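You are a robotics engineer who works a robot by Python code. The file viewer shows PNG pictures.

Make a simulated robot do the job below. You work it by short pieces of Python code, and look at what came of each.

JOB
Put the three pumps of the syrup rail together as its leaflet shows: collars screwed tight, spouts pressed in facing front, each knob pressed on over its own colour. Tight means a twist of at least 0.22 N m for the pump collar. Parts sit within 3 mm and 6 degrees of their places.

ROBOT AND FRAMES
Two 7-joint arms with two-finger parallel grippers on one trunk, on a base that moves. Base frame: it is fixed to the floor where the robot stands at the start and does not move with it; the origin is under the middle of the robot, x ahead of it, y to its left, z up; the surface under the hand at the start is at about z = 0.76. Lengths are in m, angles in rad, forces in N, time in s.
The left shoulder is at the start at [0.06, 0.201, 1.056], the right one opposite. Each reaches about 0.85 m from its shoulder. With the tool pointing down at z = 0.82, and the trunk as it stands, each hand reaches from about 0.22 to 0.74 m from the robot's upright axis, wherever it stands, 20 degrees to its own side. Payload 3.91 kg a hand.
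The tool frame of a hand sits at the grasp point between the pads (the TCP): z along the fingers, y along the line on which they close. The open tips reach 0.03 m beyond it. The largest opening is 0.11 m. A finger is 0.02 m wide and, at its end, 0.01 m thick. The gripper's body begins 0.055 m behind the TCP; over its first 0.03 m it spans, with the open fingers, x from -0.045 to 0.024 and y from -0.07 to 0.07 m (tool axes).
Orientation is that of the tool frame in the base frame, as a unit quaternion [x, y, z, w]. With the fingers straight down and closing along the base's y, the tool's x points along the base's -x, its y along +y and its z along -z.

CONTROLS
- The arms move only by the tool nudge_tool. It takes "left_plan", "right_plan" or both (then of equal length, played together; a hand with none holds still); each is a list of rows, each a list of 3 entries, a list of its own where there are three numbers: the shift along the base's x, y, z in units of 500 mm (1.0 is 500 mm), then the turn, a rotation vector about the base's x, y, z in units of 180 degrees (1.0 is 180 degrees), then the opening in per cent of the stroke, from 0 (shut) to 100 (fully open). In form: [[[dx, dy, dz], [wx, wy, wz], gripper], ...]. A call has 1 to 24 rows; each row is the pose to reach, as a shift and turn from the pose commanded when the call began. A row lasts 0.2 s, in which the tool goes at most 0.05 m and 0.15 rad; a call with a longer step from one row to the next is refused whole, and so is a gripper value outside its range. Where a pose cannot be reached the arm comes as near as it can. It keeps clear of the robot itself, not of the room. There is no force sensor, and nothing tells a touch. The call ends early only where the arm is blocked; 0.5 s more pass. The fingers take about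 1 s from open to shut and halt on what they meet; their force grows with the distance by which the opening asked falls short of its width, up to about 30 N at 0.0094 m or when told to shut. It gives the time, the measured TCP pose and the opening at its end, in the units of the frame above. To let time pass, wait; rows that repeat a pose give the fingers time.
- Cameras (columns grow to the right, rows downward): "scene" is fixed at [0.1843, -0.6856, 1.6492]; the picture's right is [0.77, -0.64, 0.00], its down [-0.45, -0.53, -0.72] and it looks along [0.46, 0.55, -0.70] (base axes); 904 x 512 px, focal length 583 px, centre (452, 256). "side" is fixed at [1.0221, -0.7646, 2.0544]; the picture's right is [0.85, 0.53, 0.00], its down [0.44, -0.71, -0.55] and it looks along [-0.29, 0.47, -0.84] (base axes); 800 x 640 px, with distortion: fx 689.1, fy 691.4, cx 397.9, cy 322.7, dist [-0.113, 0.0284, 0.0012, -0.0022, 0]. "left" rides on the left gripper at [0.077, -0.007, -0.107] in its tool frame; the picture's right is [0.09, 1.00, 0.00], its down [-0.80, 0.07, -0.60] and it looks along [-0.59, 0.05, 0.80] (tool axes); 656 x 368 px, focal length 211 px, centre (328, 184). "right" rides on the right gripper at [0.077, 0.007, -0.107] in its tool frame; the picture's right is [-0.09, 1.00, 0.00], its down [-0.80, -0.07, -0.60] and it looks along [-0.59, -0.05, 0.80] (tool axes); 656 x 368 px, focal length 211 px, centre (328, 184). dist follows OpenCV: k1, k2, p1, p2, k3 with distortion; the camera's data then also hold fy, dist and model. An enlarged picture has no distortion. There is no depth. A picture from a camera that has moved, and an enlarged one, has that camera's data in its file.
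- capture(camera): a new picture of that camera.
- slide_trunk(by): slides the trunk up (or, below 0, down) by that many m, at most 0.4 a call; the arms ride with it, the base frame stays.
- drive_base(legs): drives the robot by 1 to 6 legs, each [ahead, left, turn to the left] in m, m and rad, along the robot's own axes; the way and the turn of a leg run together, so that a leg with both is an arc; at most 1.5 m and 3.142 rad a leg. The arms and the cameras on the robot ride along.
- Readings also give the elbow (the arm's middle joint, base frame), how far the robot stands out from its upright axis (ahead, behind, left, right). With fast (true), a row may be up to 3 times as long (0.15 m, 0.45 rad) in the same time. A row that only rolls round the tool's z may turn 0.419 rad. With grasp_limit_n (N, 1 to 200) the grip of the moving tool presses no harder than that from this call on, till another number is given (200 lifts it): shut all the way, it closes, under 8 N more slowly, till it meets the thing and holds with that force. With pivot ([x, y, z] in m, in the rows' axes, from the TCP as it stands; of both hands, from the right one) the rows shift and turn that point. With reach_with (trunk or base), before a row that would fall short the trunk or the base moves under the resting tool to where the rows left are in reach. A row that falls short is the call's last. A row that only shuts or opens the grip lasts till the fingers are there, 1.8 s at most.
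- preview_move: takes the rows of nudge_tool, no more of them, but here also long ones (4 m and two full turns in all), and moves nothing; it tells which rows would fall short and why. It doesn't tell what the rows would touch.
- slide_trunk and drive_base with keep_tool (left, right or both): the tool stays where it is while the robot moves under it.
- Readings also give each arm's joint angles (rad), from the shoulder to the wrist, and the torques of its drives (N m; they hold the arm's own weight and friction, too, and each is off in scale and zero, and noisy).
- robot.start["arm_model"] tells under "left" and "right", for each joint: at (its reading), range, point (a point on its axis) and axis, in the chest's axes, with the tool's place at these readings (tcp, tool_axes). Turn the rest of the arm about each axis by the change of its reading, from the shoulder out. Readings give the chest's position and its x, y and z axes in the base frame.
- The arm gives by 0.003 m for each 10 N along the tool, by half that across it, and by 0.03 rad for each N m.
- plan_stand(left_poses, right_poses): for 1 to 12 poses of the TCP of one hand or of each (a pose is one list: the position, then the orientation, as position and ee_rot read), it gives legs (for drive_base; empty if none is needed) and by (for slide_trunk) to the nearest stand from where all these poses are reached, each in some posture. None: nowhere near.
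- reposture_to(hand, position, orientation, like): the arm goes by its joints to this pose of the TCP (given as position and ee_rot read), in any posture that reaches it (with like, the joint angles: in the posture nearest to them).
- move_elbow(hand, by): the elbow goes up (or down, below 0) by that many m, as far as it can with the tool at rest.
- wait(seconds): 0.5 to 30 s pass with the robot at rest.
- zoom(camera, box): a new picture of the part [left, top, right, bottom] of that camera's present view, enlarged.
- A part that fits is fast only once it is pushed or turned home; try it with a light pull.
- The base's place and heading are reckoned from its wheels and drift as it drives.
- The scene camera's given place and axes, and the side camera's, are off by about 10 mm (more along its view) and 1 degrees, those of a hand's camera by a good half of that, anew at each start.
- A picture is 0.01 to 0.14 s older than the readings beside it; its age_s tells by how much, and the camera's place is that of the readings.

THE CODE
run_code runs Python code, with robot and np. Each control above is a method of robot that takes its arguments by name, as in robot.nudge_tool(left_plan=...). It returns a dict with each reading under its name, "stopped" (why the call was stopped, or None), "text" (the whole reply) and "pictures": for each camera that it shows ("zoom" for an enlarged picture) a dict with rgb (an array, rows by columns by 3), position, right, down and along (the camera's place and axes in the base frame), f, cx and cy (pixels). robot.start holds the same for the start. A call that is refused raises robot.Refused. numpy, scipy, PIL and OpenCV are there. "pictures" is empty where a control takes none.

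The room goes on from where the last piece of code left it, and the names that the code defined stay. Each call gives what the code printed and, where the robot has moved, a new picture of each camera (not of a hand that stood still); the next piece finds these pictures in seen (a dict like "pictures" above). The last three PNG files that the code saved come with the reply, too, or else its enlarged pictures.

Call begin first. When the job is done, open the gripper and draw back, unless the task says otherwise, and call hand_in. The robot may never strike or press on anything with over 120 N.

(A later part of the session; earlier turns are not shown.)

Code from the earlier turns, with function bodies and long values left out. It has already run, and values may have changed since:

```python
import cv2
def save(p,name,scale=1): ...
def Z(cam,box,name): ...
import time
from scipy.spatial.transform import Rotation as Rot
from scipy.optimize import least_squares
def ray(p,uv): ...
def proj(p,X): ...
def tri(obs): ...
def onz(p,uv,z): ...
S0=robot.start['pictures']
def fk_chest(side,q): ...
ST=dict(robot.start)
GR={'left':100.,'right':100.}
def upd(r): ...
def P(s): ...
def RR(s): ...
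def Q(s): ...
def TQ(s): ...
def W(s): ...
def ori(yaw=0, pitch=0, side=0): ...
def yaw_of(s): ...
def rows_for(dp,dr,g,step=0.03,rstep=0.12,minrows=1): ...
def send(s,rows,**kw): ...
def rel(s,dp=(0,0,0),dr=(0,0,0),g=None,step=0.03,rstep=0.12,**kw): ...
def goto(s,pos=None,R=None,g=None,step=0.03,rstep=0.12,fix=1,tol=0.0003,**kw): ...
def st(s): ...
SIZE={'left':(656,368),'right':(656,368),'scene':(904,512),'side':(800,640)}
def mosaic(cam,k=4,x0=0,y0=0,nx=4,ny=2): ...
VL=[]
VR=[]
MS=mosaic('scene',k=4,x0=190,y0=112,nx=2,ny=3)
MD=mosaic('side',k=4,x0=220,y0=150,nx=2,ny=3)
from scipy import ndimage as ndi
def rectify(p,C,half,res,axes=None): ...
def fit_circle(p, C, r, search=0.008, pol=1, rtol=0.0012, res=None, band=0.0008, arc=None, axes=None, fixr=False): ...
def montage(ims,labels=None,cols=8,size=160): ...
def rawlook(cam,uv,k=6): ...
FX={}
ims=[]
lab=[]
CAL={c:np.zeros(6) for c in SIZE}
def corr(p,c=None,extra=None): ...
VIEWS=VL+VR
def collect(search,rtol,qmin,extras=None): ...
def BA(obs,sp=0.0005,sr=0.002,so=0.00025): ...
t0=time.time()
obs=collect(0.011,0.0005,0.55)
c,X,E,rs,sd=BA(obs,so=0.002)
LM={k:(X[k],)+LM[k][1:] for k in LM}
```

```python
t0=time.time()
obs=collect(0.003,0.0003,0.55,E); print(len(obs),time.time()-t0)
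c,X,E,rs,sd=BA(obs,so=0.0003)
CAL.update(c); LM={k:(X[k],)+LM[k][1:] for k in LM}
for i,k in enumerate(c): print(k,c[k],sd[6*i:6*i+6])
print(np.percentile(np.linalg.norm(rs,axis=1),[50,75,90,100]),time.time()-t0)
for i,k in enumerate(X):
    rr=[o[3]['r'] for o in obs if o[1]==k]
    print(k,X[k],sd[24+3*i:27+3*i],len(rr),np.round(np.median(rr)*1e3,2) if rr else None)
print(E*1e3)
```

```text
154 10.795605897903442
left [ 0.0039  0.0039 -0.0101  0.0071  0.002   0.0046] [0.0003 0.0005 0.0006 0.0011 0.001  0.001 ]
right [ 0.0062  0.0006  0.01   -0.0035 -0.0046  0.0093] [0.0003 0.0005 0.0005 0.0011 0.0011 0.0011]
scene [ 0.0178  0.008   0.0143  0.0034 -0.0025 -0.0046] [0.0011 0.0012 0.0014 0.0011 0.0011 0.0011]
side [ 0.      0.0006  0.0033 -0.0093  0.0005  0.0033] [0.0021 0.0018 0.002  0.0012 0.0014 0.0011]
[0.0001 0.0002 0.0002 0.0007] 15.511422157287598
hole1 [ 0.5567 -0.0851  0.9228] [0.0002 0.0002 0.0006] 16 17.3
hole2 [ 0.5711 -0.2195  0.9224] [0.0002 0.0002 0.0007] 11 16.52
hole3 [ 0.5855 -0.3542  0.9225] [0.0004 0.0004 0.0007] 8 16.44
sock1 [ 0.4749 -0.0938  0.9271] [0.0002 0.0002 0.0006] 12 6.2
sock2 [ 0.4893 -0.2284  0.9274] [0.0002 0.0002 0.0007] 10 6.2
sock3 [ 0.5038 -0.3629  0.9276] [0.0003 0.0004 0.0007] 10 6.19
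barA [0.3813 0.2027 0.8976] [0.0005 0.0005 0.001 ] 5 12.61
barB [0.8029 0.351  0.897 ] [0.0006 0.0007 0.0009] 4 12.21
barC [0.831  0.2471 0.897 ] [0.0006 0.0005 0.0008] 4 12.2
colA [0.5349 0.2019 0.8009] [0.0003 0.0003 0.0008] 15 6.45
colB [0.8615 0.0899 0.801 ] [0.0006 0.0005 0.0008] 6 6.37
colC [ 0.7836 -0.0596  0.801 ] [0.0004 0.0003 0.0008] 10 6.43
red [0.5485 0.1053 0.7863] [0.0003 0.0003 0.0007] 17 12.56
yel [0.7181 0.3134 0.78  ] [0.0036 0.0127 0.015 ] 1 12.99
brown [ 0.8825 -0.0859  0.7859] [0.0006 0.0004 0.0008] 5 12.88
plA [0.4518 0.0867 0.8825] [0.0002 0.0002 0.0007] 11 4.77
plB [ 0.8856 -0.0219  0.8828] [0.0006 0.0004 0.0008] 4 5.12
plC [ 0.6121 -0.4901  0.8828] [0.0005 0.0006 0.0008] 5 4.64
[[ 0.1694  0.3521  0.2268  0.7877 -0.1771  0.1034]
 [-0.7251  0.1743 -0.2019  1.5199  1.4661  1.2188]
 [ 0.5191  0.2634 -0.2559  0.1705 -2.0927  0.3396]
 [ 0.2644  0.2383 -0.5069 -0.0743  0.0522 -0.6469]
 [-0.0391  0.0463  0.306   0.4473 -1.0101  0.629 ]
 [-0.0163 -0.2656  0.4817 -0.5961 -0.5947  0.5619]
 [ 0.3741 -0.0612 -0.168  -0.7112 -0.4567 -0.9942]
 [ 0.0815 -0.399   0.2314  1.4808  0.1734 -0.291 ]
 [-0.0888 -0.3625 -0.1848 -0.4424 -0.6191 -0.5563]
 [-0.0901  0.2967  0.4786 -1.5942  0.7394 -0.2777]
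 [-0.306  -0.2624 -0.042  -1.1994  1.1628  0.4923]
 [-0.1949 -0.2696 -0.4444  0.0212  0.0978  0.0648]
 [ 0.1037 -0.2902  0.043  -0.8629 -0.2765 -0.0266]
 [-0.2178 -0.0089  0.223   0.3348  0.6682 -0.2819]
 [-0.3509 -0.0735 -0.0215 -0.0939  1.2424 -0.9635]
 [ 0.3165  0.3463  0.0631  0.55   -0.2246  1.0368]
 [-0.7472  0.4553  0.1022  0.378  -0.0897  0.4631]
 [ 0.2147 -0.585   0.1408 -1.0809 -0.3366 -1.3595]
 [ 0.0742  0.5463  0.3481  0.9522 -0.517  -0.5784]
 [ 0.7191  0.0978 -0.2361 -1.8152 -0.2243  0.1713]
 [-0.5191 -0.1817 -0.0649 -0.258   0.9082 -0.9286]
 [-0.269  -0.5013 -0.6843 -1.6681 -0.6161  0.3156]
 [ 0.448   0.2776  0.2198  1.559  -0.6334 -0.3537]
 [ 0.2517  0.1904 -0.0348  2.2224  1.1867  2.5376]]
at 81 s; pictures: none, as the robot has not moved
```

```python
def look(cam,X,k=6):
    if cam in('left','right'):
        base=camnow(cam)
    else:
        base=corr(dict(S0[cam],cam=cam))
    return corr(rawlook(cam,proj(base,X),k))
def camnow(s):
    p0=S0[s]; T0=Rot.from_quat(robot.start[s+'_ee_rot']); t0=np.array(robot.start[s+'_position'])
    D=RR(s)*T0.inv()
    p=dict(p0,cam=s,position=P(s)+D.apply(p0['position']-t0),right=D.apply(p0['right']),down=D.apply(p0['down']),along=D.apply(p0['along']))
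    return corr(p)
def upright(p,xy,z0,z1,hw,res=0.0002,grid=0.01):
    d=np.array([xy[0],xy[1],0])-np.array([p['position'][0],p['position'][1],0]); d/=np.linalg.norm(d)
    e=np.array([d[1],-d[0],0])
    us=np.arange(-hw,hw+1e-9,res); zs=np.arange(z1,z0-1e-9,-res)
    U,Zz=np.meshgrid(us,zs)
    X=np.array([xy[0],xy[1],0])+U[...,None]*e+Zz[...,None]*np.array([0,0,1.])
    uv=proj(p,X.reshape(-1,3)).reshape(len(zs),len(us),2)-0.5
    im=cv2.remap(np.ascontiguousarray(p['rgb']),uv[...,0].astype(np.float32),uv[...,1].astype(np.float32),cv2.INTER_CUBIC)
    im=(255*(im/255.)**0.7).astype(np.uint8)
    if grid:
        ov=im.copy()
        for z in np.arange(np.ceil(z0/grid)*grid,z1,grid):
            y=int(round((z1-z)/res)); cv2.line(ov,(0,y),(im.shape[1],y),(0,255,255),1)
        for u in np.arange(-np.floor(hw/grid)*grid,hw,grid):
            x=int(round((u+hw)/res)); cv2.line(ov,(x,0),(x,im.shape[0]),(255,0,255) if abs(u)<1e-6 else (0,255,255),1)
        im=cv2.addWeighted(im,0.7,ov,0.3,0)
        for z in np.arange(np.ceil(z0/grid)*grid,z1,grid):
            y=int(round((z1-z)/res)); cv2.putText(im,'%.0f'%(z*1e3),(1,y-2),cv2.FONT_HERSHEY_SIMPLEX,0.35,(255,255,0),1)
    return im
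def hcat(ims):
    h=max(i.shape[0] for i in ims)
    return np.concatenate([np.pad(i,((0,h-i.shape[0]),(0,4),(0,0))) for i in ims],1)
POS={k:np.array(v[0]) for k,v in LM.items()}
ims=[]
for k in('barC','plB','colB','yel','hole2'):
    c=POS[k].copy(); z0,z1=(0.735,0.915) if k!='hole2' else (0.86,0.96)
    c[2]=(0.76+c[2])/2 if k!='hole2' else 0.915
    ims.append(upright(look('scene',c,6),c,z0,z1,0.03))
save(hcat(ims),'z1.png')
# springs, spouts, balls: triangulate roughly
sc=corr(dict(S0['scene'],cam='scene')); sd_=corr(dict(S0['side'],cam='side'))
pts={'sprA':((274,325),(337,243)),'sprB':((432,260),(449,320)),'spoutA':((355,220),(484,250)),'spoutB':((376,235),(473,272)),'spoutC':((398,251),(462,296)),'ball2':((244,246),(425,194)),'leafTL':((551,175),(509,354))}
for k,(a,b) in pts.items():
    POS[k],e=tri([(sc,a),(sd_,b)]); print(k,POS[k],e)
POS['sprC']=onz(sd_,(355,450),0.83); print(POS['sprC'])
ims=[upright(look('scene',POS[k],6),POS[k],0.735,0.87,hw) for k,hw in(('sprA',0.03),('spoutB',0.08))]+[upright(look('scene',POS['sock2'],6),POS['sock2'],0.88,0.96,0.03)]
save(hcat(ims),'z2.png')
```

```text
sprA [0.3778 0.0101 0.835 ] [0.0001, 0.0001]
sprB [ 0.6955 -0.0353  0.8319] [0.0003, 0.0003]
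spoutA [0.6613 0.1953 0.8014] [0.0013, 0.0013]
spoutB [0.6696 0.126  0.8005] [0.0011, 0.0011]
spoutC [0.6789 0.0581 0.7965] [0.0019, 0.0019]
ball2 [0.4433 0.2972 0.7771] [0.0033, 0.0033]
leafTL [ 0.8702 -0.1581  1.0259] [0.0005, 0.0005]
[ 0.6879 -0.3819  0.83  ]
at 81 s; pictures: z1.png, z2.png
```

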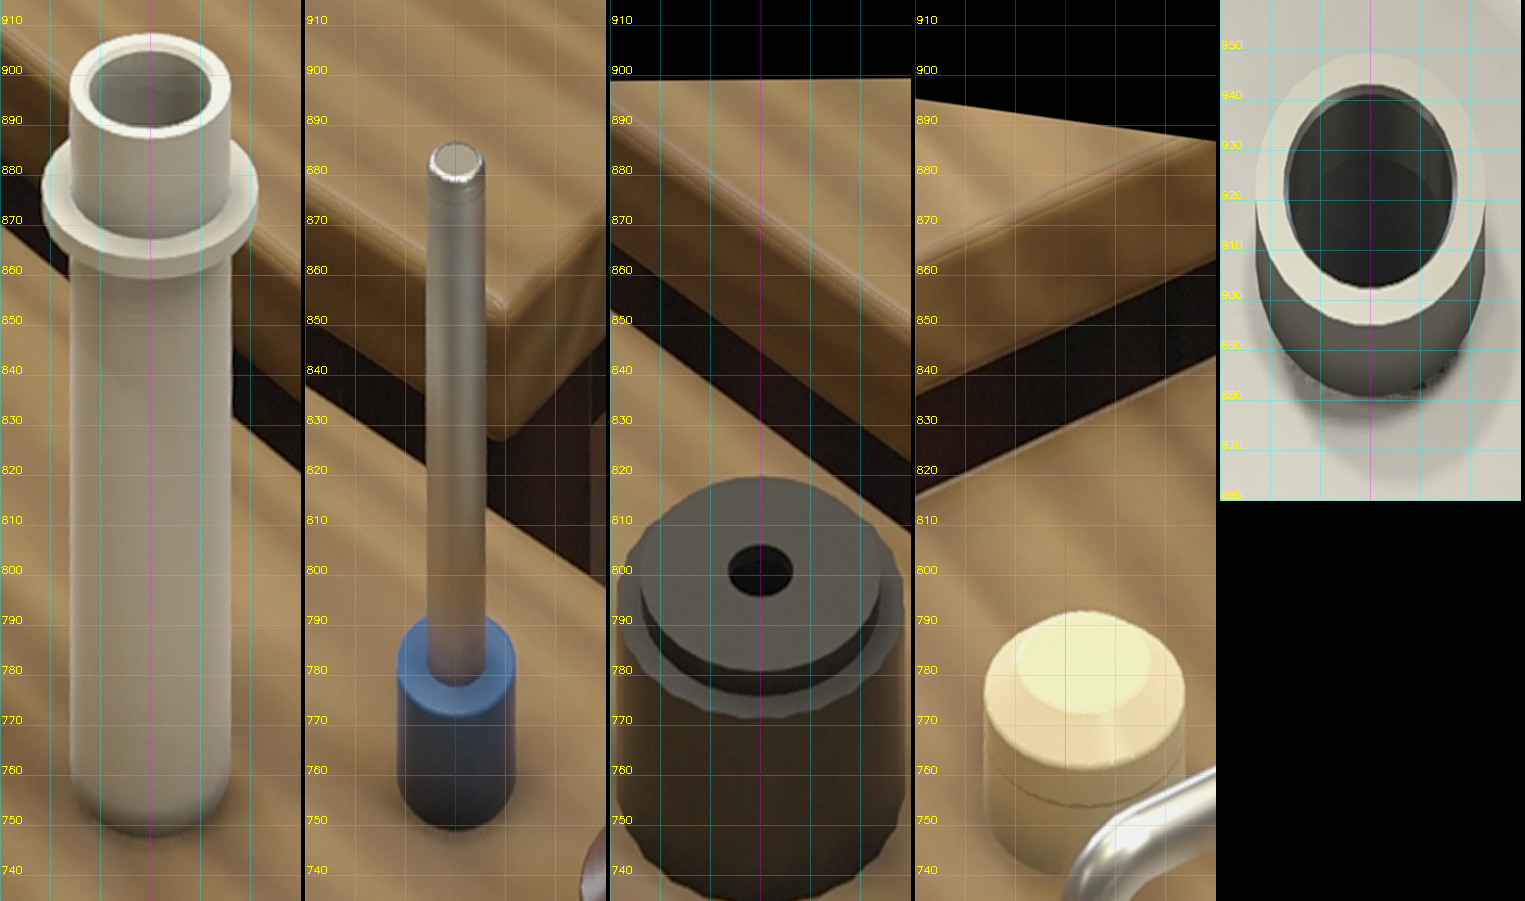

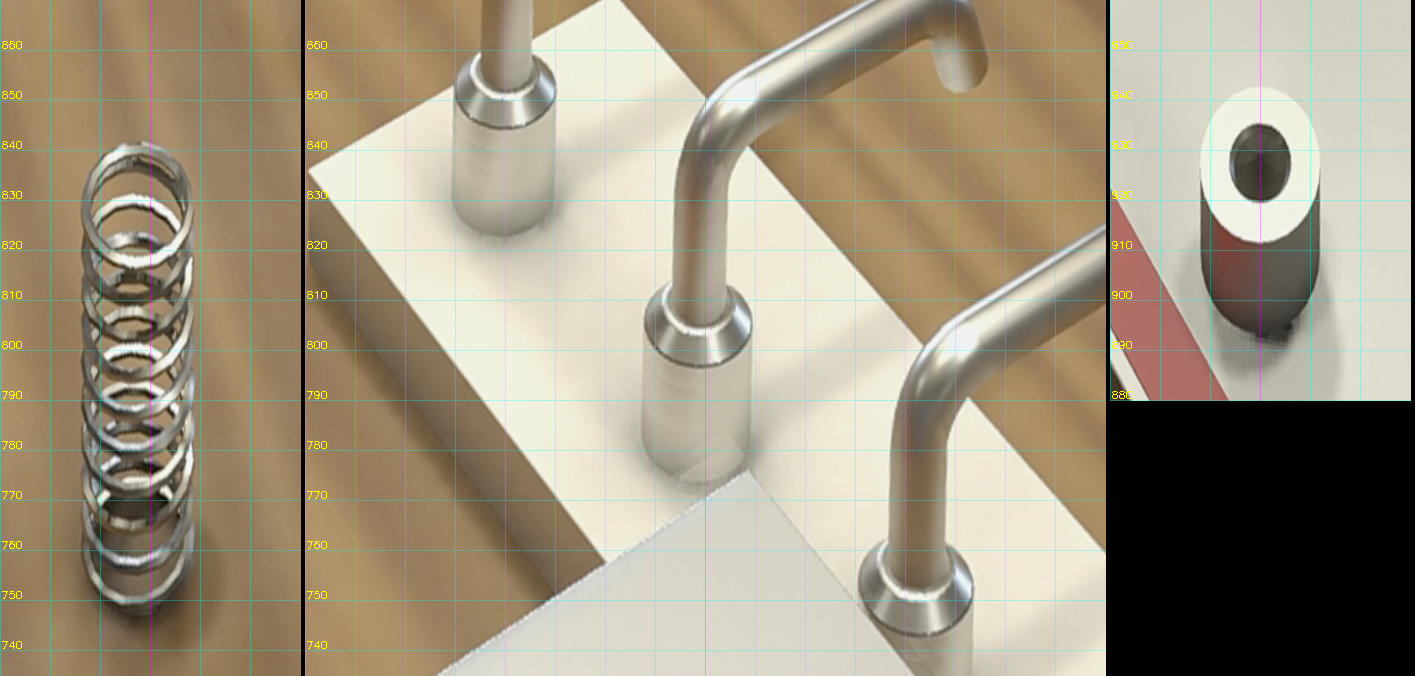

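```python
WT={'R':Rot.identity(),'t':np.zeros(3)}   # world <- odometry
def P(s): return WT['R'].apply(np.array(ST[s+'_position'],float))+WT['t']
def RR(s): return WT['R']*Rot.from_quat(ST[s+'_ee_rot'])
def rel(s,dp=(0,0,0),dr=(0,0,0),g=None,step=0.03,rstep=0.12,hold=0,**kw):
    dp=WT['R'].inv().apply(np.array(dp,float)); dr=WT['R'].inv().apply(np.array(dr,float))
    if g is not None: GR[s]=float(g)
    n=rows_for(dp,dr,g,step,rstep); done=0
    while done<n:
        m=min(24-hold,n-done)
        rows=[[list(dp*(i+1)/n/0.5),list(dr*(i+1)/n/np.pi),GR[s]] for i in range(m)]
        done+=m
        if done==n: rows+=[rows[-1]]*hold
        r=send(s,rows,**kw)
        if r.get('stopped'): break
    return r
_corr0=corr
def corr(p,c=None,extra=None):
    o=_corr0(p,c,extra)
    T=p.get('WT')
    if T is not None:
        o['position']=T['R'].apply(o['position'])+T['t']
        for k in('right','down','along'): o[k]=T['R'].apply(o[k])
    return o
def rawlook(cam,uv,k=6):
    Wd,H=SIZE[cam]; w,h=Wd/k,H/k
    u=min(max(uv[0],w/2),Wd-w/2); v=min(max(uv[1],h/2),H-h/2)
    p=dict(robot.zoom(camera=cam,box=[u-w/2,v-h/2,u+w/2,v+h/2])['pictures']['zoom']); p['cam']=cam
    if cam in('left','right'): p['tcp']=P(cam); p['Rt']=RR(cam); p['q']=Q(cam); p['WT']=dict(WT)
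    return p
def grip(s,w,**kw):
    return rel(s,g=min(100,w/0.11*100),**kw)
def wait(t=0.5): return upd(robot.wait(seconds=t))
def axis_in(p,xy,r,z0,z1,search=0.004,res=0.0001,rtol=0.0008,sides=(1,1)):
    # lateral offset of an upright cylinder's outline, as a line over z
    hw=r+search+rtol+0.002
    d=np.array([xy[0]-p['position'][0],xy[1]-p['position'][1],0]); D=np.linalg.norm(d); d/=D; e=np.array([d[1],-d[0],0])
    us=np.arange(-hw,hw+1e-9,res); zs=np.linspace(z1,z0,max(20,int((z1-z0)/0.0002)))
    U,Zz=np.meshgrid(us,zs)
    X=np.array([xy[0],xy[1],0])+U[...,None]*e+Zz[...,None]*np.array([0,0,1.])
    uv=proj(p,X.reshape(-1,3)).reshape(len(zs),len(us),2)-0.5
    im=cv2.remap(np.ascontiguousarray(p['rgb']),uv[...,0].astype(np.float32),uv[...,1].astype(np.float32),cv2.INTER_CUBIC,borderMode=cv2.BORDER_REPLICATE)
    f=np.sqrt(im.astype(np.float32)+4)
    mmpp=np.linalg.norm(X[len(zs)//2,len(us)//2]-p['position'])/p['f']
    sg=max(1,0.6*mmpp/res)
    G=np.sqrt(sum(ndi.gaussian_filter(f[...,c],(3,sg),order=(0,1))**2 for c in range(3)))
    Gn=G/(G+np.percentile(G,85)+1e-6)
    reff=r/np.sqrt(max(1e-6,1-(r/D)**2))
    zc=(z0+z1)/2; ii=np.arange(len(zs)); best=(-1,)
    smax=min(0.06,0.002/((z1-z0)/2)) if z1-z0>0.015 else 0
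    for sl in (np.linspace(-smax,smax,21) if smax else [0]):
        sh=sl*(zs-zc)/res
        prof=ndi.map_coordinates(Gn,[np.repeat(ii[:,None],len(us),1),np.arange(len(us))[None]+sh[:,None]],order=1,mode='nearest').mean(0)
        u0=np.arange(-search,search,res/2)
        for rr in np.arange(reff-rtol,reff+rtol+1e-9,res):
            sc_=sides[0]*np.interp(u0-rr,us,prof)+sides[1]*np.interp(u0+rr,us,prof); j=sc_.argmax()
            if sc_[j]>best[0]: best=(sc_[j],u0[j],sl,rr)
    _,u0,sl,rr=best
    pts=[]
    for sgn,use in zip((-1,1),sides):
        if not use: continue
        ts=np.linspace(-0.0005,0.0005,21)
        uu=u0+sl*(zs-zc)[:,None]+sgn*rr+ts[None]
        v=ndi.map_coordinates(G,[np.repeat(ii[:,None],21,1),(uu+hw)/res],order=1)
        j=v.argmax(1); ok=(j>0)&(j<20)
        pts+=[(zs[i],uu[i,j[i]],sgn) for i in ii[ok]]
    pts=np.array(pts)
    if len(pts)<10: return None
    both=len(set(pts[:,2]))==2
    o=least_squares(lambda a:np.r_[(a[0]+a[1]*(pts[:,0]-zc)+pts[:,2]*a[2]-pts[:,1])/0.0001,(a[2]-reff)/(0.001 if both else 1e-6),a[1]/(0.05 if smax else 1e-4)],[u0,sl,rr],loss='cauchy',x_scale=[1e-4,1e-3,1e-4])
    u0,sl,rr=o.x; inl=np.abs(o.fun[:-2])<2
    vis=(255*(im/255.)**0.7).astype(np.uint8)
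    for (z,u,sg_),i_ in list(zip(pts,inl))[::3]:
        cv2.circle(vis,(int(round((u+hw)/res)),int(round((z1-z)/(z1-z0)*(len(zs)-1)))),1,(0,255,0) if i_ else (255,0,0),-1)
    return dict(e=e[:2],u=u0+e[:2]@np.array(xy[:2]),sl=sl,zc=zc,r=rr*r/reff,q=inl.sum()/(sum(sides)*len(zs)),vis=vis,du=u0)
def axis_fit(xy,r,z0,z1,cams=('scene','side'),search=0.004,k=6,zref=None,name='ax.png',pics=None,verbose=True,rtol=0.0008):
    zref=z0 if zref is None else zref
    X=np.array([xy[0],xy[1],(z0+z1)/2]); fs=[]
    for i,c in enumerate(cams):
        p=look(c,X,k if c in('scene','side') else 2.5) if pics is None else pics[i]
        f=axis_in(p,xy,r,z0,z1,search,rtol=rtol)
        if f: f['cam']=c; fs.append(f)
    A=np.array([f['e'] for f in fs]); b=np.array([f['u']+f['sl']*(zref-f['zc']) for f in fs])
    c=np.linalg.lstsq(A,b,rcond=None)[0]; sl=np.linalg.lstsq(A,np.array([f['sl'] for f in fs]),rcond=None)[0]
    if verbose: print(' axis',c,'lean',sl,[(f['cam'],round(f['r']*1e3,2),round(f['q'],2)) for f in fs],'res',np.round((A@c-b)*1e3,2))
    if name: save(hcat([f['vis'] for f in fs]),name)
    return c,sl
c,sl=axis_fit(POS['barA'],0.016,0.775,0.845,zref=0.89); print(POS['barA'])
goto('right',[0.33,-0.25,1.16],ori(0),fix=0)
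goto('left',[POS['barA'][0],POS['barA'][1],0.98],ori(0),g=60,fix=0); st('left')
for d in [(0.001,0,0)]*3+[(-0.001,0,0)]*3+[(0,0.001,0)]*3+[(0,-0.001,0)]*3:
    rel('left',d); a=P('left'); 
    p=look('left',POS['barA'],4); f=fit_circle(p,POS['barA'],0.0125,search=0.003,rtol=0.0003)
    print(d,a*1e3,'seen',np.round((a-(f['X']-POS['barA']))*1e3,2),round(f['q'],2),TQ('left'))
```

```text
axis [0.3813 0.2028] lean [-0.0003  0.0006] [('scene', np.float64(15.91), np.float64(0.85)), ('side', np.float64(15.96), np.float64(0.93))] res [-0. -0.]
[0.3813 0.2027 0.8976]
left p [0.3804 0.2033 0.9814] yaw 0.1 z-axis [ 0.002 -0.002 -1.   ] w 0.0665 
  q [-0.199  0.258 -0.075  2.028 -0.408  0.939  0.384] tq [-2.59 -8.18  1.72 -5.62  0.13  0.12 -0.06] t 84.8
(0.001, 0, 0) [382.2 203.  980.2] seen [382.57 202.75 980.2 ] 1.0 [-2.89 -7.46  1.45 -5.67  0.02  0.01 -0.03]
(0.001, 0, 0) [383.2 201.8 979.9] seen [382.62 202.35 979.9 ] 1.0 [-3.06 -7.38  1.62 -5.5   0.06  0.09 -0.07]
(0.001, 0, 0) [385.1 203.1 980.5] seen [383.54 202.49 980.5 ] 1.0 [-3.14 -7.49  1.64 -5.5   0.07  0.1  -0.06]
(-0.001, 0, 0) [383.1 203.  979.8] seen [383.28 202.71 979.8 ] 1.0 [-2.8  -8.26  1.46 -5.25 -0.02 -0.04  0.  ]
(-0.001, 0, 0) [382.8 203.  980.1] seen [382.99 202.79 980.1 ] 1.0 [-3.48 -8.24  1.65 -5.05  0.04  0.12  0.03]
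(-0.001, 0, 0) [381.  202.2 978.6] seen [381.46 202.58 978.6 ] 1.0 [-3.37 -8.19  1.68 -5.29 -0.01  0.02  0.02]
(0, 0.001, 0) [381.3 202.5 979. ] seen [381.75 202.76 979.  ] 1.0 [-2.73 -8.13  1.34 -5.64  0.1   0.12 -0.07]
(0, 0.001, 0) [381.8 204.3 979.8] seen [381.8  204.03 979.8 ] 1.0 [-2.92 -8.22  1.44 -5.17  0.03 -0.04 -0.04]
(0, 0.001, 0) [381.1 206.  979.5] seen [381.98 205.9  979.5 ] 1.0 [-2.93 -8.16  1.39 -5.13  0.01 -0.05 -0.03]
(0, -0.001, 0) [380.5 205.2 980. ] seen [380.28 205.62 980.  ] 1.0 [-3.29 -7.26  1.64 -5.57  0.04  0.08  0.03]
(0, -0.001, 0) [382.  203.5 979.4] seen [382.37 202.85 979.4 ] 1.0 [-3.39 -8.45  1.53 -5.08  0.01  0.13 -0.04]
(0, -0.001, 0) [382.3 202.4 979.9] seen [381.99 202.73 979.9 ] 1.0 [-3.41 -7.49  1.58 -5.69 -0.03 -0.02  0.  ]
at 90 s; pictures: scene, right, left, side, ax.png
```

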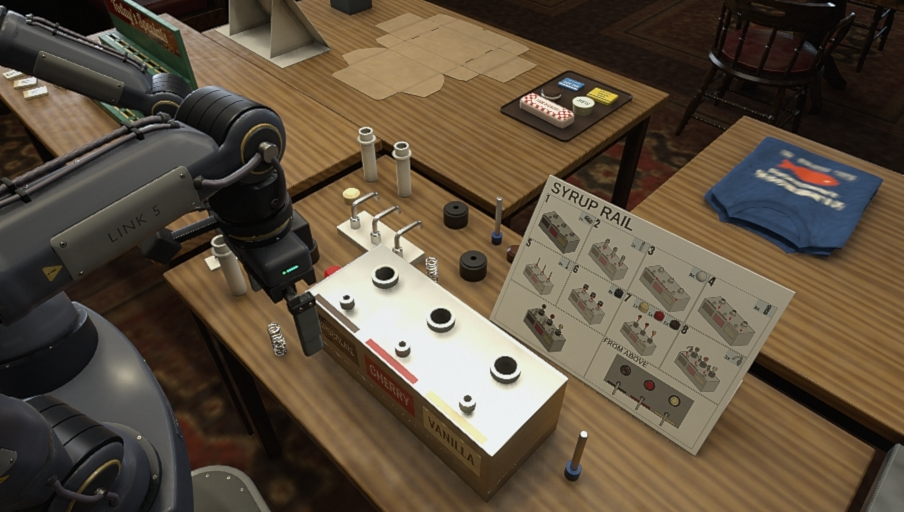

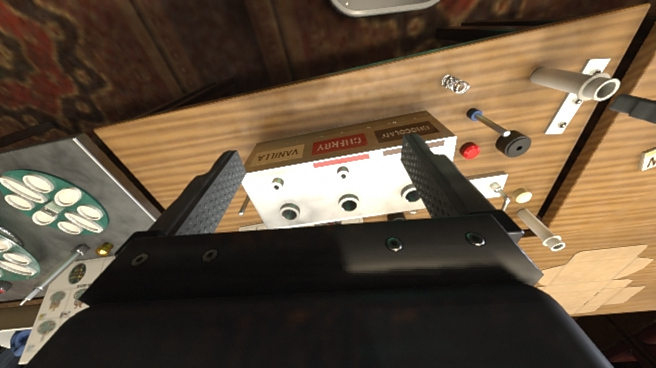

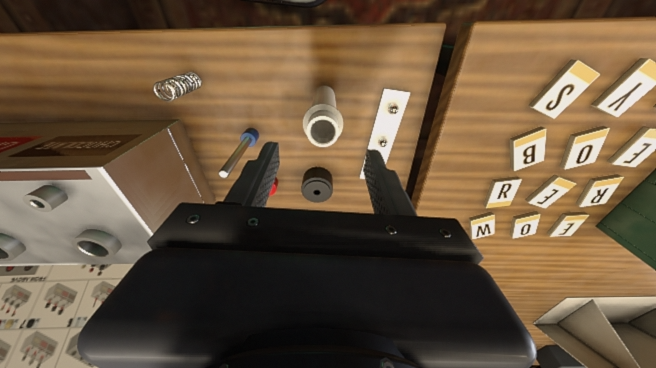

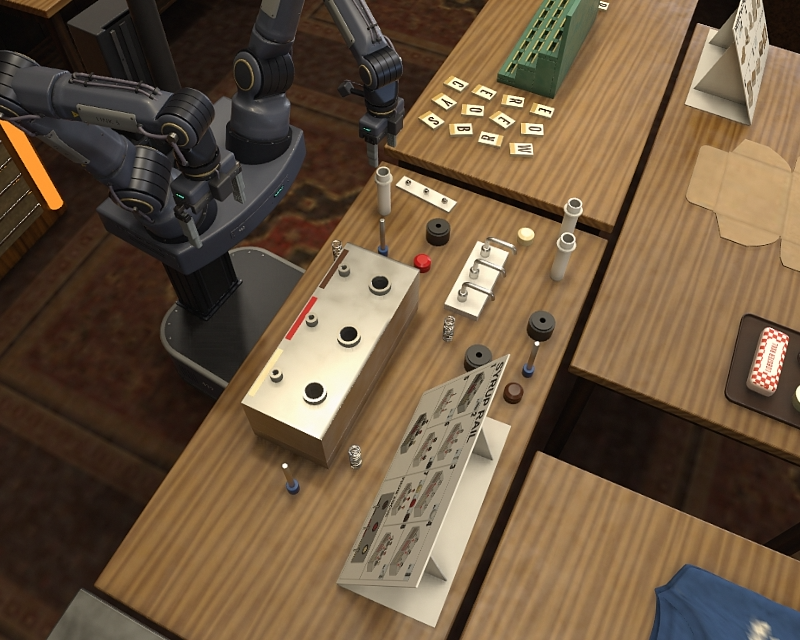

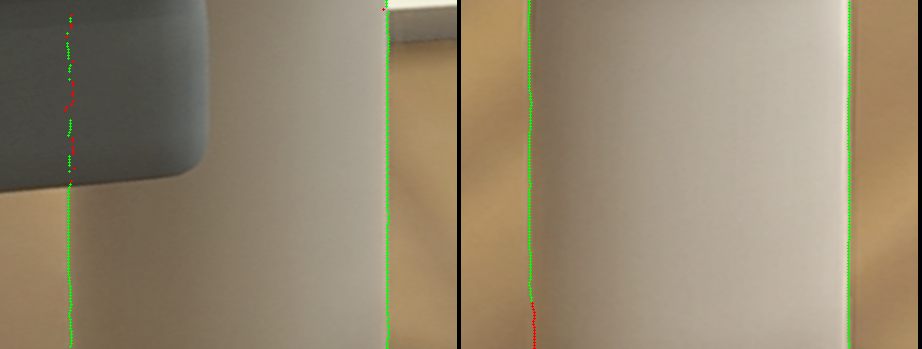

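```python
CMD={s:[P(s),RR(s)] for s in('left','right')}
_rel0=rel
def rel(s,dp=(0,0,0),dr=(0,0,0),g=None,free=True,**kw):
    r=_rel0(s,dp,dr,g,**kw)
    CMD[s][0]=CMD[s][0]+np.array(dp,float); CMD[s][1]=Rot.from_rotvec(np.array(dr,float))*CMD[s][1]
    e=P(s)-CMD[s][0]; er=(RR(s)*CMD[s][1].inv()).as_rotvec()
    if r.get('stopped') or (free and (np.linalg.norm(e)>0.005 or np.linalg.norm(er)>0.03)):
        print('resync',e,er); CMD[s]=[P(s),RR(s)]
    elif free and (np.linalg.norm(dp)>1e-6 or np.linalg.norm(dr)>1e-6):
        CMD[s][0]=CMD[s][0]+0.15*e; CMD[s][1]=Rot.from_rotvec(0.15*er)*CMD[s][1]
    return r
def goto(s,pos=None,R=None,g=None,**kw):
    pos=CMD[s][0] if pos is None else np.array(pos,float); R=CMD[s][1] if R is None else R
    return rel(s,pos-CMD[s][0],(R*CMD[s][1].inv()).as_rotvec(),g,**kw)
def grip(s,w,**kw):
    return rel(s,g=min(100,w/0.11*100),free=False,**kw)
def jac(s):
    t,Rm,pts,axs=fk_chest(s,Q(s)); Cx=WT['R'].as_matrix()@np.array(ST['chest axes']).T
    return np.concatenate([Cx@np.cross(axs,t-pts).T,Cx@axs.T])
def wrench(s,tq0):
    # force and moment the tool exerts, from the change of the drives' torques
    J=jac(s); w=1/np.array([.3,.4,.2,.25,.06,.08,.04])
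    return np.linalg.lstsq(J.T*w[:,None],(TQ(s)-tq0)*w,rcond=None)[0]
def force(s,tq0):
    J=jac(s)[:3,:4]; return np.linalg.lstsq(J.T,(TQ(s)-tq0)[:4],rcond=None)[0]
print(robot.preview_move(right_plan=[[list((np.array([0.20,-0.50,1.05])-P('right'))/0.5),[0,0,-0.25],100]])['text'])
goto('right',[0.20,-0.50,1.05],ori(-45)); st('right')
A=POS['barA']
goto('left',[A[0],A[1],0.935],ori(0)); goto('left',[A[0],A[1],0.912],step=0.01); st('left')
save(hcat([upright(look(c,A,6),A,0.85,0.96,0.06) for c in('scene','side')]),'z1.png')
```

```text
every row is in reach
right p [ 0.1986 -0.5025  1.0502] yaw -45.2 z-axis [-0.0052 -0.0022 -1.    ] w 0.1101 
  q [-0.124 -0.3   -0.871  1.873 -0.515  1.25   0.15 ] tq [ 0.3   0.54  2.49 -4.34 -0.03  0.07  0.02] t 93.2
left p [0.3793 0.2032 0.9134] yaw 0.1 z-axis [ 0.    -0.002 -1.   ] w 0.0665 
  q [-0.161  0.41  -0.119  2.098 -0.471  0.71   0.422] tq [-3.31 -9.81  1.26 -4.24 -0.02 -0.02  0.01] t 94.9
at 95 s; pictures: scene, right, left, side, z1.png
```

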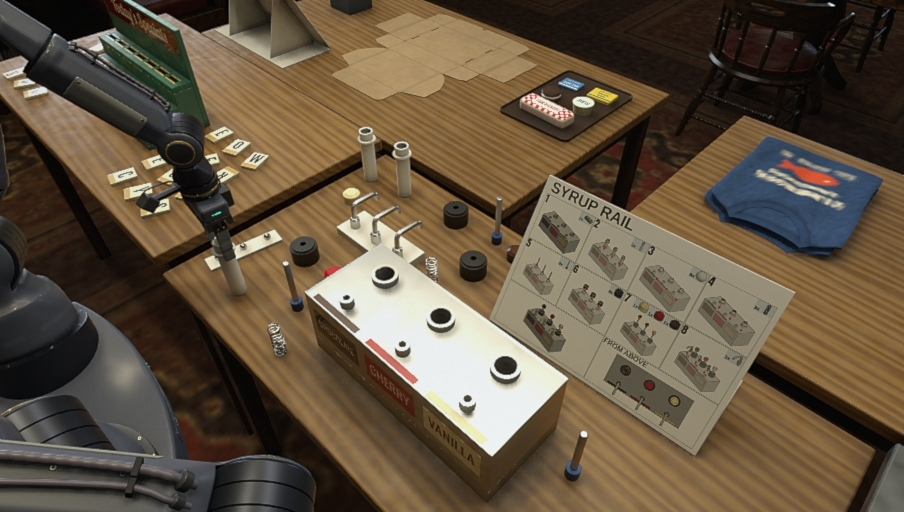

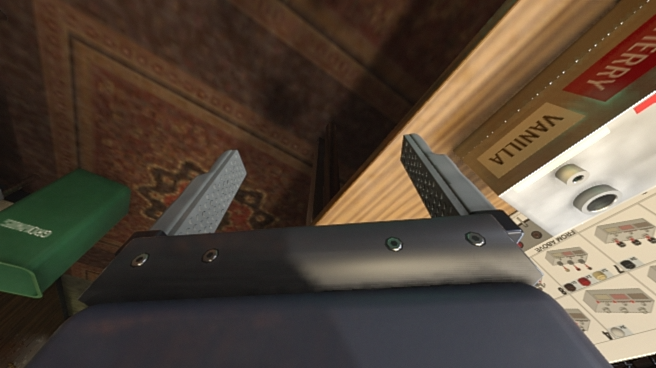

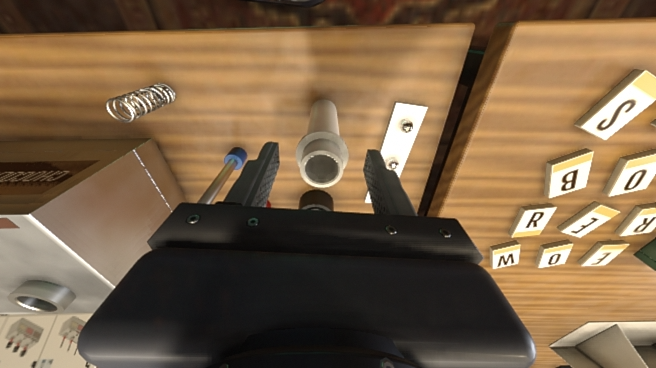

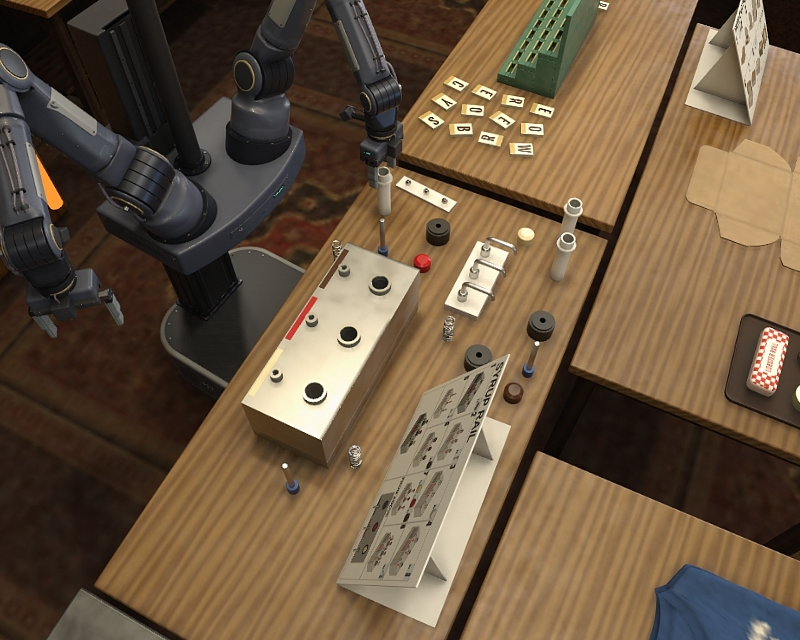

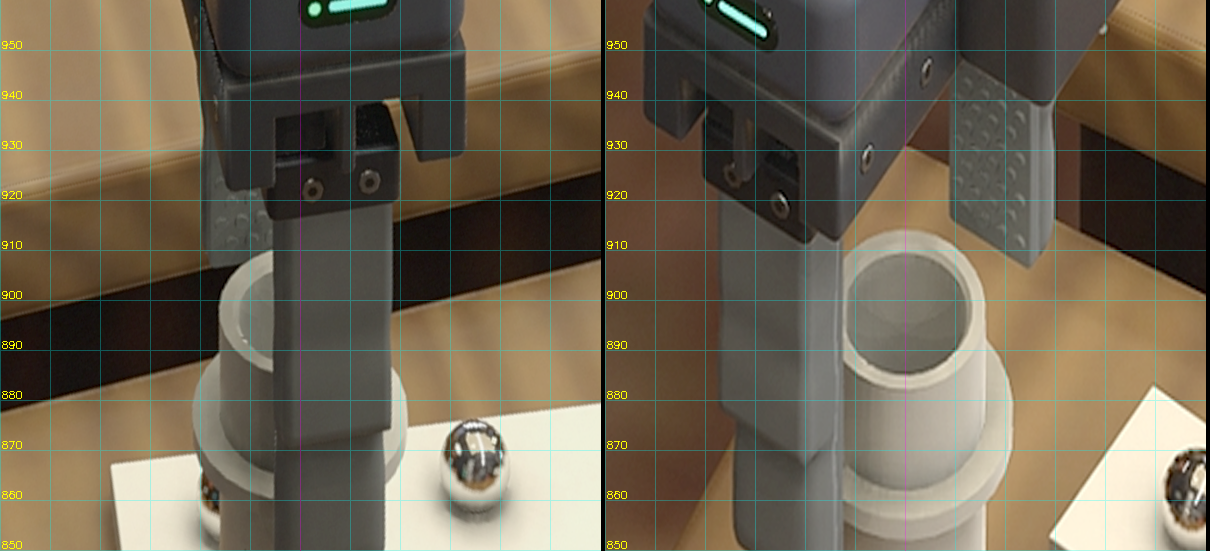

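```python
def draw(p,polys,col=(0,255,0),up=1):
    im=(255*(p['rgb']/255.)**0.75).astype(np.uint8).copy()
    for pl in polys:
        uv=np.atleast_2d(proj(p,np.array(pl)))-0.5
        cv2.polylines(im,[np.round(uv*16).astype(np.int32)],False,col,1,cv2.LINE_AA,4)
    return im
def circ(c,r,z=None,n=48):
    t=np.linspace(0,2*np.pi,n+1); z=c[2] if z is None else z
    return np.stack([c[0]+r*np.cos(t),c[1]+r*np.sin(t),np.full(n+1,z)],1)
def fingers(s):
    w=W(s)/2; out=[]
    for sg in(-1,1):
        out.append(P(s)+RR(s).apply([[-.01,sg*w,0],[-.01,sg*w,.03],[.01,sg*w,.03],[.01,sg*w,0],[-.01,sg*w,0]]))
    return out
X=P('left')+[0,0,-0.02]
ims=[draw(look(c,X,k),fingers('left')+[circ(A,0.016),circ(A,0.0215,0.877)]) for c,k in(('side',8),('left',4))]
save(hcat(ims),'z1.png')
```

```text
at 95 s; pictures: z1.png
```

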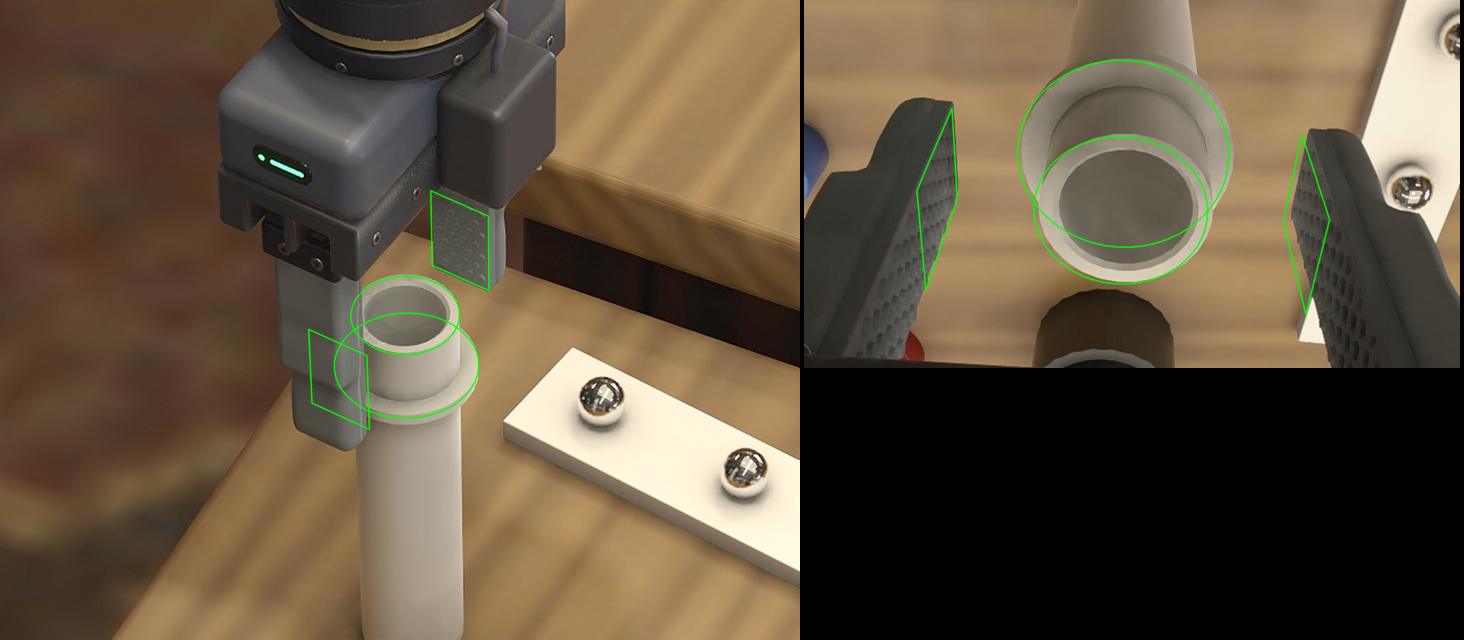

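```python
goto('left',[A[0]+0.0005,A[1],0.9085],step=0.01); st('left')
grip('left',0.036); grip('left',0.0,grasp_limit_n=30); st('left')
zg=P('left')[2]
rel('left',[0,0,0.03],step=0.01); st('left')
goto('left',[A[0],A[1],1.10]); 
H=POS['hole1']
goto('left',[H[0],H[1],1.10],ori(0)); 
goto('left',[H[0],H[1],zg+0.9225-0.758+0.008],step=0.01); st('left')
c,sl=axis_fit(H,0.016,0.955,1.025,zref=0.93,cams=('scene','side'))
print('off',(c-H[:2])*1e3)
save(hcat([upright(look(c_,H+[0,0,0.02],6),H,0.89,0.99,0.04) for c_ in('scene','side')]),'z1.png')
```

```text
left p [0.3803 0.2035 0.9085] yaw 0.1 z-axis [ 0.002 -0.002 -1.   ] w 0.0665 
  q [-0.159  0.422 -0.122  2.098 -0.476  0.695  0.426] tq [-3.23 -8.94  1.03 -4.03 -0.06 -0.06  0.  ] t 95.6
left p [0.3802 0.2018 0.9097] yaw 0.1 z-axis [ 0.002  0.002 -1.   ] w 0.0289 
  q [-0.162  0.421 -0.122  2.096 -0.476  0.702  0.429] tq [-3.66 -8.52  1.18 -3.66  0.05 -0.05  0.  ] t 97.1
left p [0.3821 0.203  0.9374] yaw 0.1 z-axis [ 0.002  0.    -1.   ] w 0.0289 
  q [-0.176  0.353 -0.101  2.07  -0.443  0.799  0.405] tq [-2.87 -8.32  1.13 -4.56 -0.08 -0.04 -0.04] t 98.8
left p [ 0.5568 -0.0859  1.0824] yaw 0.1 z-axis [ 0.002  0.    -1.   ] w 0.0289 
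  q [-0.592  1.066  0.065  0.642 -0.339  1.641  0.642] tq [ -6.02 -18.22   0.94  -6.99   0.03   0.06  -0.02] t 104.6
 axis [ 0.5575 -0.0872] lean [0.0021 0.0105] [('scene', np.float64(15.94), np.float64(0.83)), ('side', np.float64(16.11), np.float64(0.86))] res [0. 0.]
off [ 0.8455 -2.0479]
at 105 s; pictures: scene, left, side, ax.png, z1.png
```

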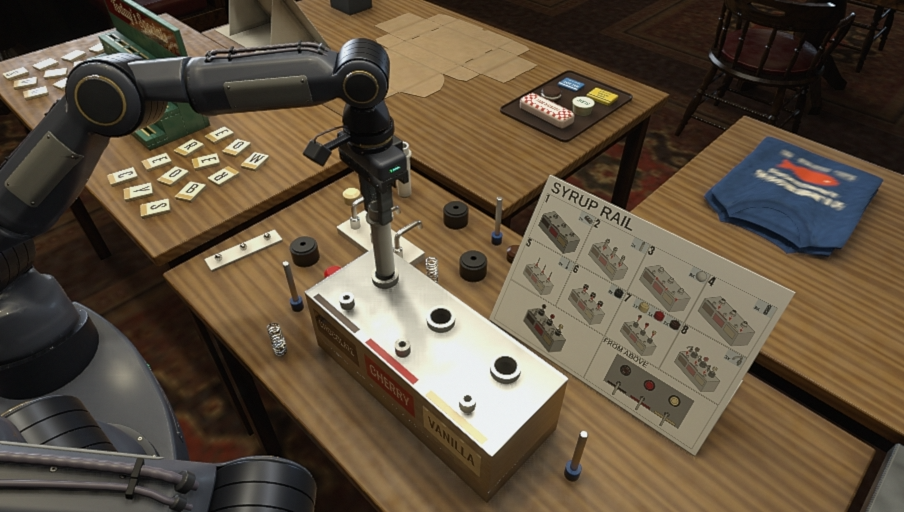

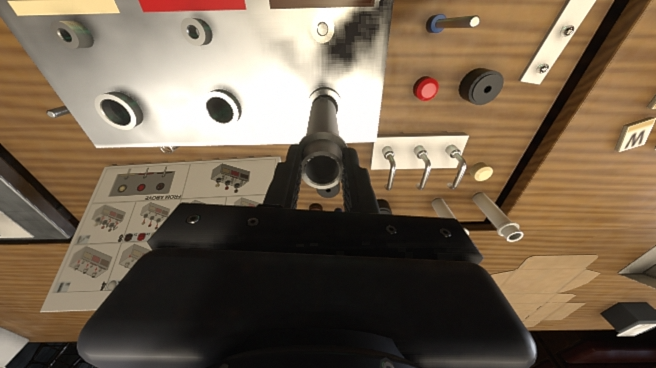

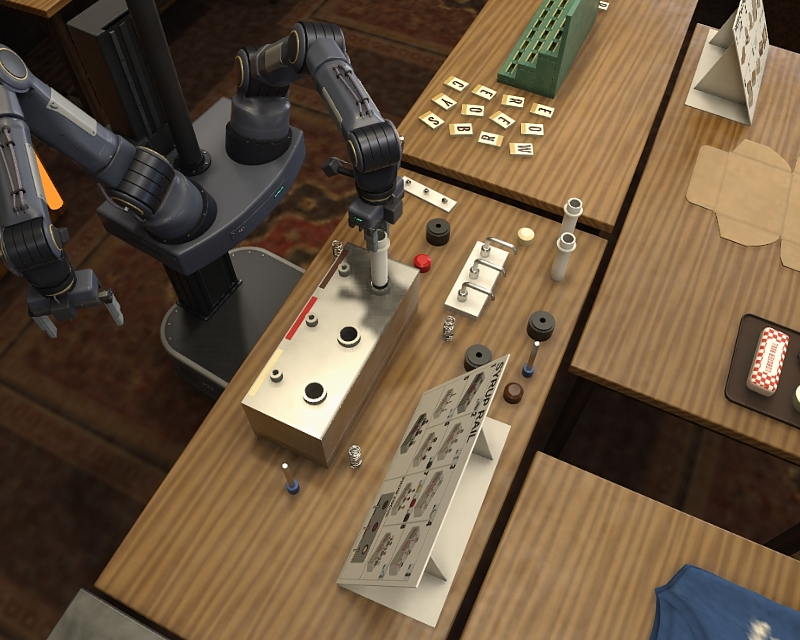

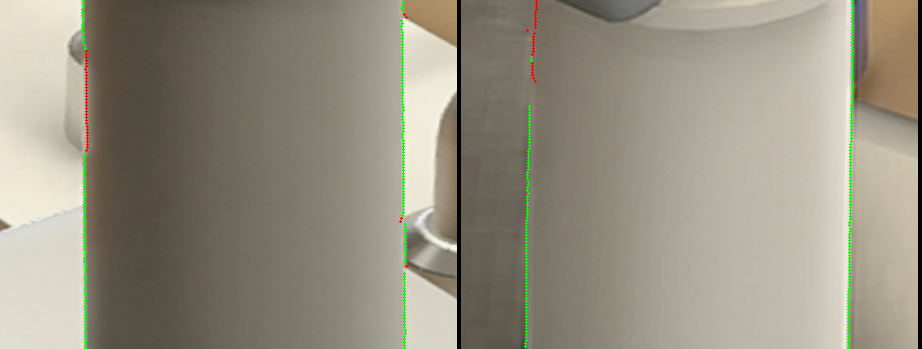

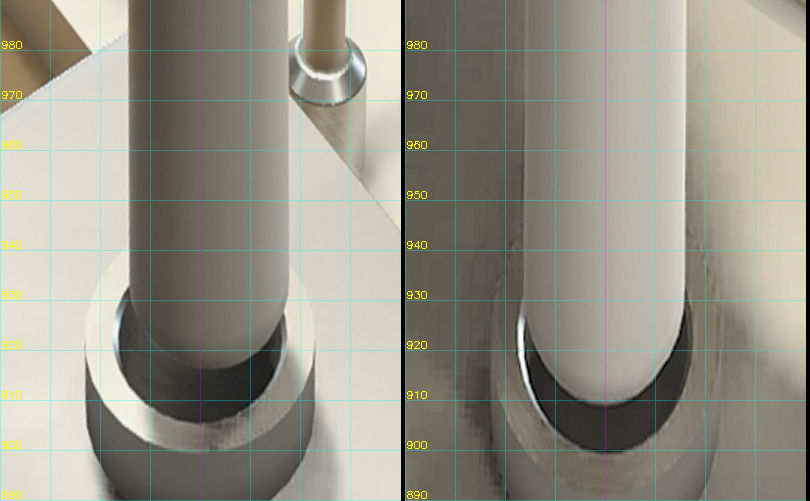

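```python
def align(s,H,r,z0,z1,zb,tol=0.0005,n=5,lean=True,cams=('scene','side'),search=0.004,gain=0.9,ltol=0.005):
    for i in range(n):
        c,sl=axis_fit(H,r,z0,z1,zref=zb,cams=cams,search=search)
        e=np.array(H[:2])-c; print('   off mm',np.round(-e*1e3,2))
        dolean=lean and np.linalg.norm(sl)>ltol and i<2
        if np.linalg.norm(e)<tol and not dolean: return True
        if i==n-1: break
        dr=np.array([sl[1],-sl[0],0]) if dolean else np.zeros(3)
        sh=np.cross(dr,np.array([c[0],c[1],zb])-P(s))
        rel(s,np.r_[gain*e,0]-sh,dr,free=False)
    return False
def descend(s,steps,fmax=8,lagmax=0.003,step=0.01,tq0=None):
    # lowers by each of the steps; stops once the tool lags or the drives show a push
    prev=TQ(s) if tq0 is None else tq0; 
    for i,d in enumerate(steps):
        rel(s,[0,0,-d],step=step,free=False)
        F=force(s,prev); lag=P(s)-CMD[s][0]
        print('  z %.4f cmd %.4f lag'%(P(s)[2],CMD[s][0][2]),np.round(lag*1e3,1),'dF',np.round(F,1),'w',W(s))
        if d>0.008 and abs(F[2])<3: prev=TQ(s)
        if lag[2]>lagmax or abs(F[2])>fmax or ST['stopped']: return False
    return True
ok=align('left',H,0.016,0.950,1.01,0.93)
if ok: print(descend('left',[0.005,0.004,0.004,0.005,0.01,0.02,0.02,0.02,0.02]))
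```

```text
axis [ 0.5576 -0.087 ] lean [0.0019 0.01  ] [('scene', np.float64(15.95), np.float64(0.85)), ('side', np.float64(16.13), np.float64(0.93))] res [-0.  0.]
   off mm [ 0.93 -1.9 ]
 axis [ 0.557  -0.0855] lean [-0.0043  0.0021] [('scene', np.float64(15.94), np.float64(0.86)), ('side', np.float64(16.11), np.float64(0.98))] res [0. 0.]
   off mm [ 0.3  -0.37]
  z 1.0782 cmd 1.0772 lag [ 0. -0.  1.] dF [-0.8  0.6 -0. ] w 0.0289
  z 1.0732 cmd 1.0732 lag [-2.4  0.4 -0. ] dF [-0.6  0.4  0.2] w 0.0289
  z 1.0689 cmd 1.0692 lag [-1.5 -0.4 -0.3] dF [-0.5  0.6  0.1] w 0.0289
  z 1.0633 cmd 1.0642 lag [-0.3  0.5 -0.9] dF [ 0.1  0.1 -0.1] w 0.0289
  z 1.0551 cmd 1.0542 lag [-1.5 -0.6  0.9] dF [-1.   0.2  0.3] w 0.0289
  z 1.0334 cmd 1.0342 lag [-1.2  0.4 -0.8] dF [ 3.1 -2.3 -1.5] w 0.0289
  z 1.0134 cmd 1.0142 lag [-1.7  0.8 -0.8] dF [-4.7  3.2  1.7] w 0.0289
  z 0.9934 cmd 0.9942 lag [-1.1 -0.1 -0.8] dF [ 3.  -2.7 -1.6] w 0.0289
  z 0.9736 cmd 0.9742 lag [ 1.  -0.  -0.6] dF [-0.1  0.4  0.7] w 0.0289
True
at 111 s; pictures: scene, left, side, ax.png
```

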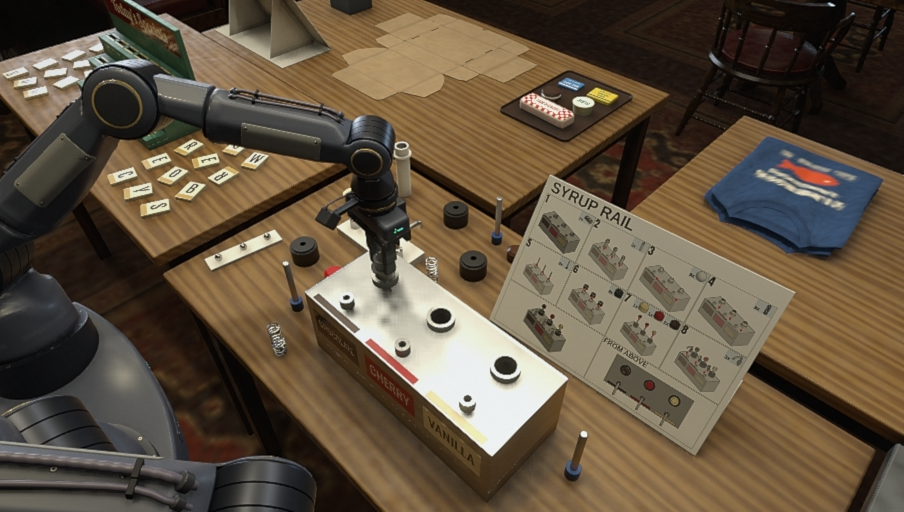

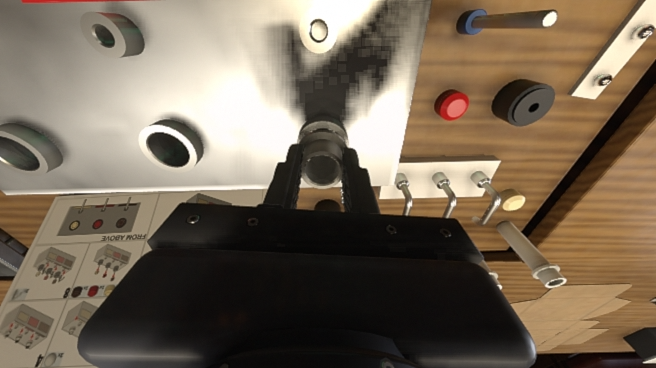

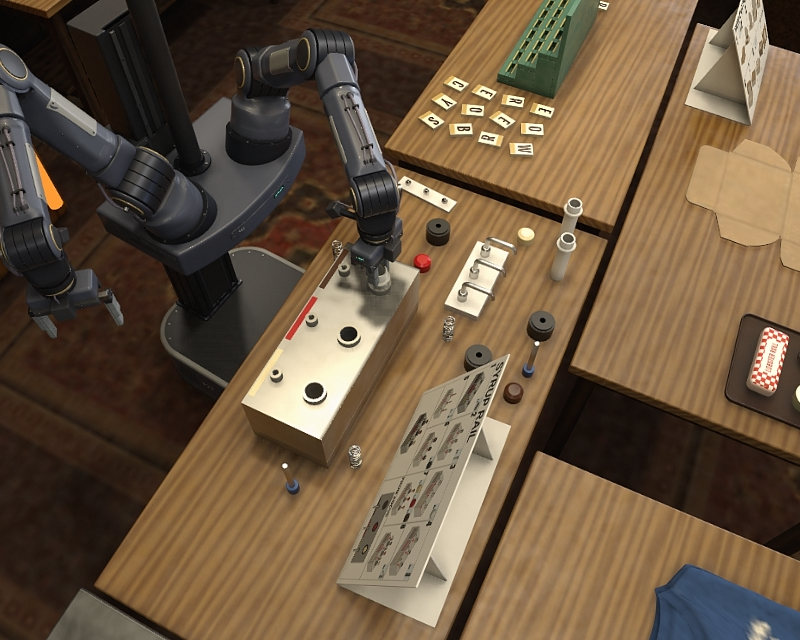

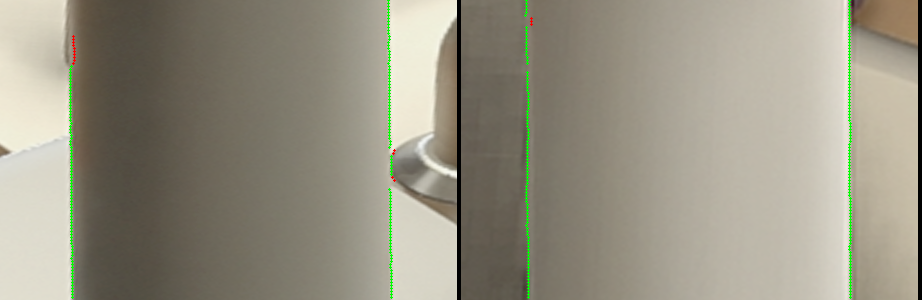

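```python
descend('left',[0.008]); tqa=TQ('left')
descend('left',[0.002]*8,fmax=14,lagmax=0.005,tq0=tqa)
save(hcat([upright(look(c_,H+[0,0,0.02],6),H,0.89,0.99,0.04) for c_ in('scene','side')]),'z1.png')
```

```text
z 0.9657 cmd 0.9662 lag [-1.3  0.1 -0.5] dF [-2.7  1.9  1.7] w 0.0289
  z 0.9645 cmd 0.9642 lag [-0.1 -0.5  0.3] dF [ 1.1 -0.4 -1.5] w 0.0289
  z 0.9628 cmd 0.9622 lag [-1.2  0.2  0.6] dF [ 1.  -1.2 -2.2] w 0.0289
  z 0.9606 cmd 0.9602 lag [-0.2 -0.8  0.4] dF [ 0.3  0.1 -1.2] w 0.0289
  z 0.9586 cmd 0.9582 lag [-1.1  0.3  0.4] dF [ 0.7 -0.6 -2.2] w 0.0289
  z 0.9581 cmd 0.9562 lag [-1.   0.2  1.9] dF [ 2.6 -2.  -5.8] w 0.0289
  z 0.9581 cmd 0.9542 lag [-1.   0.3  3.9] dF [  3.6  -3.  -10.8] w 0.0289
  z 0.9581 cmd 0.9522 lag [-0.9  0.2  5.9] dF [  3.8  -3.8 -14.5] w 0.0289
at 115 s; pictures: scene, left, side, z1.png
```

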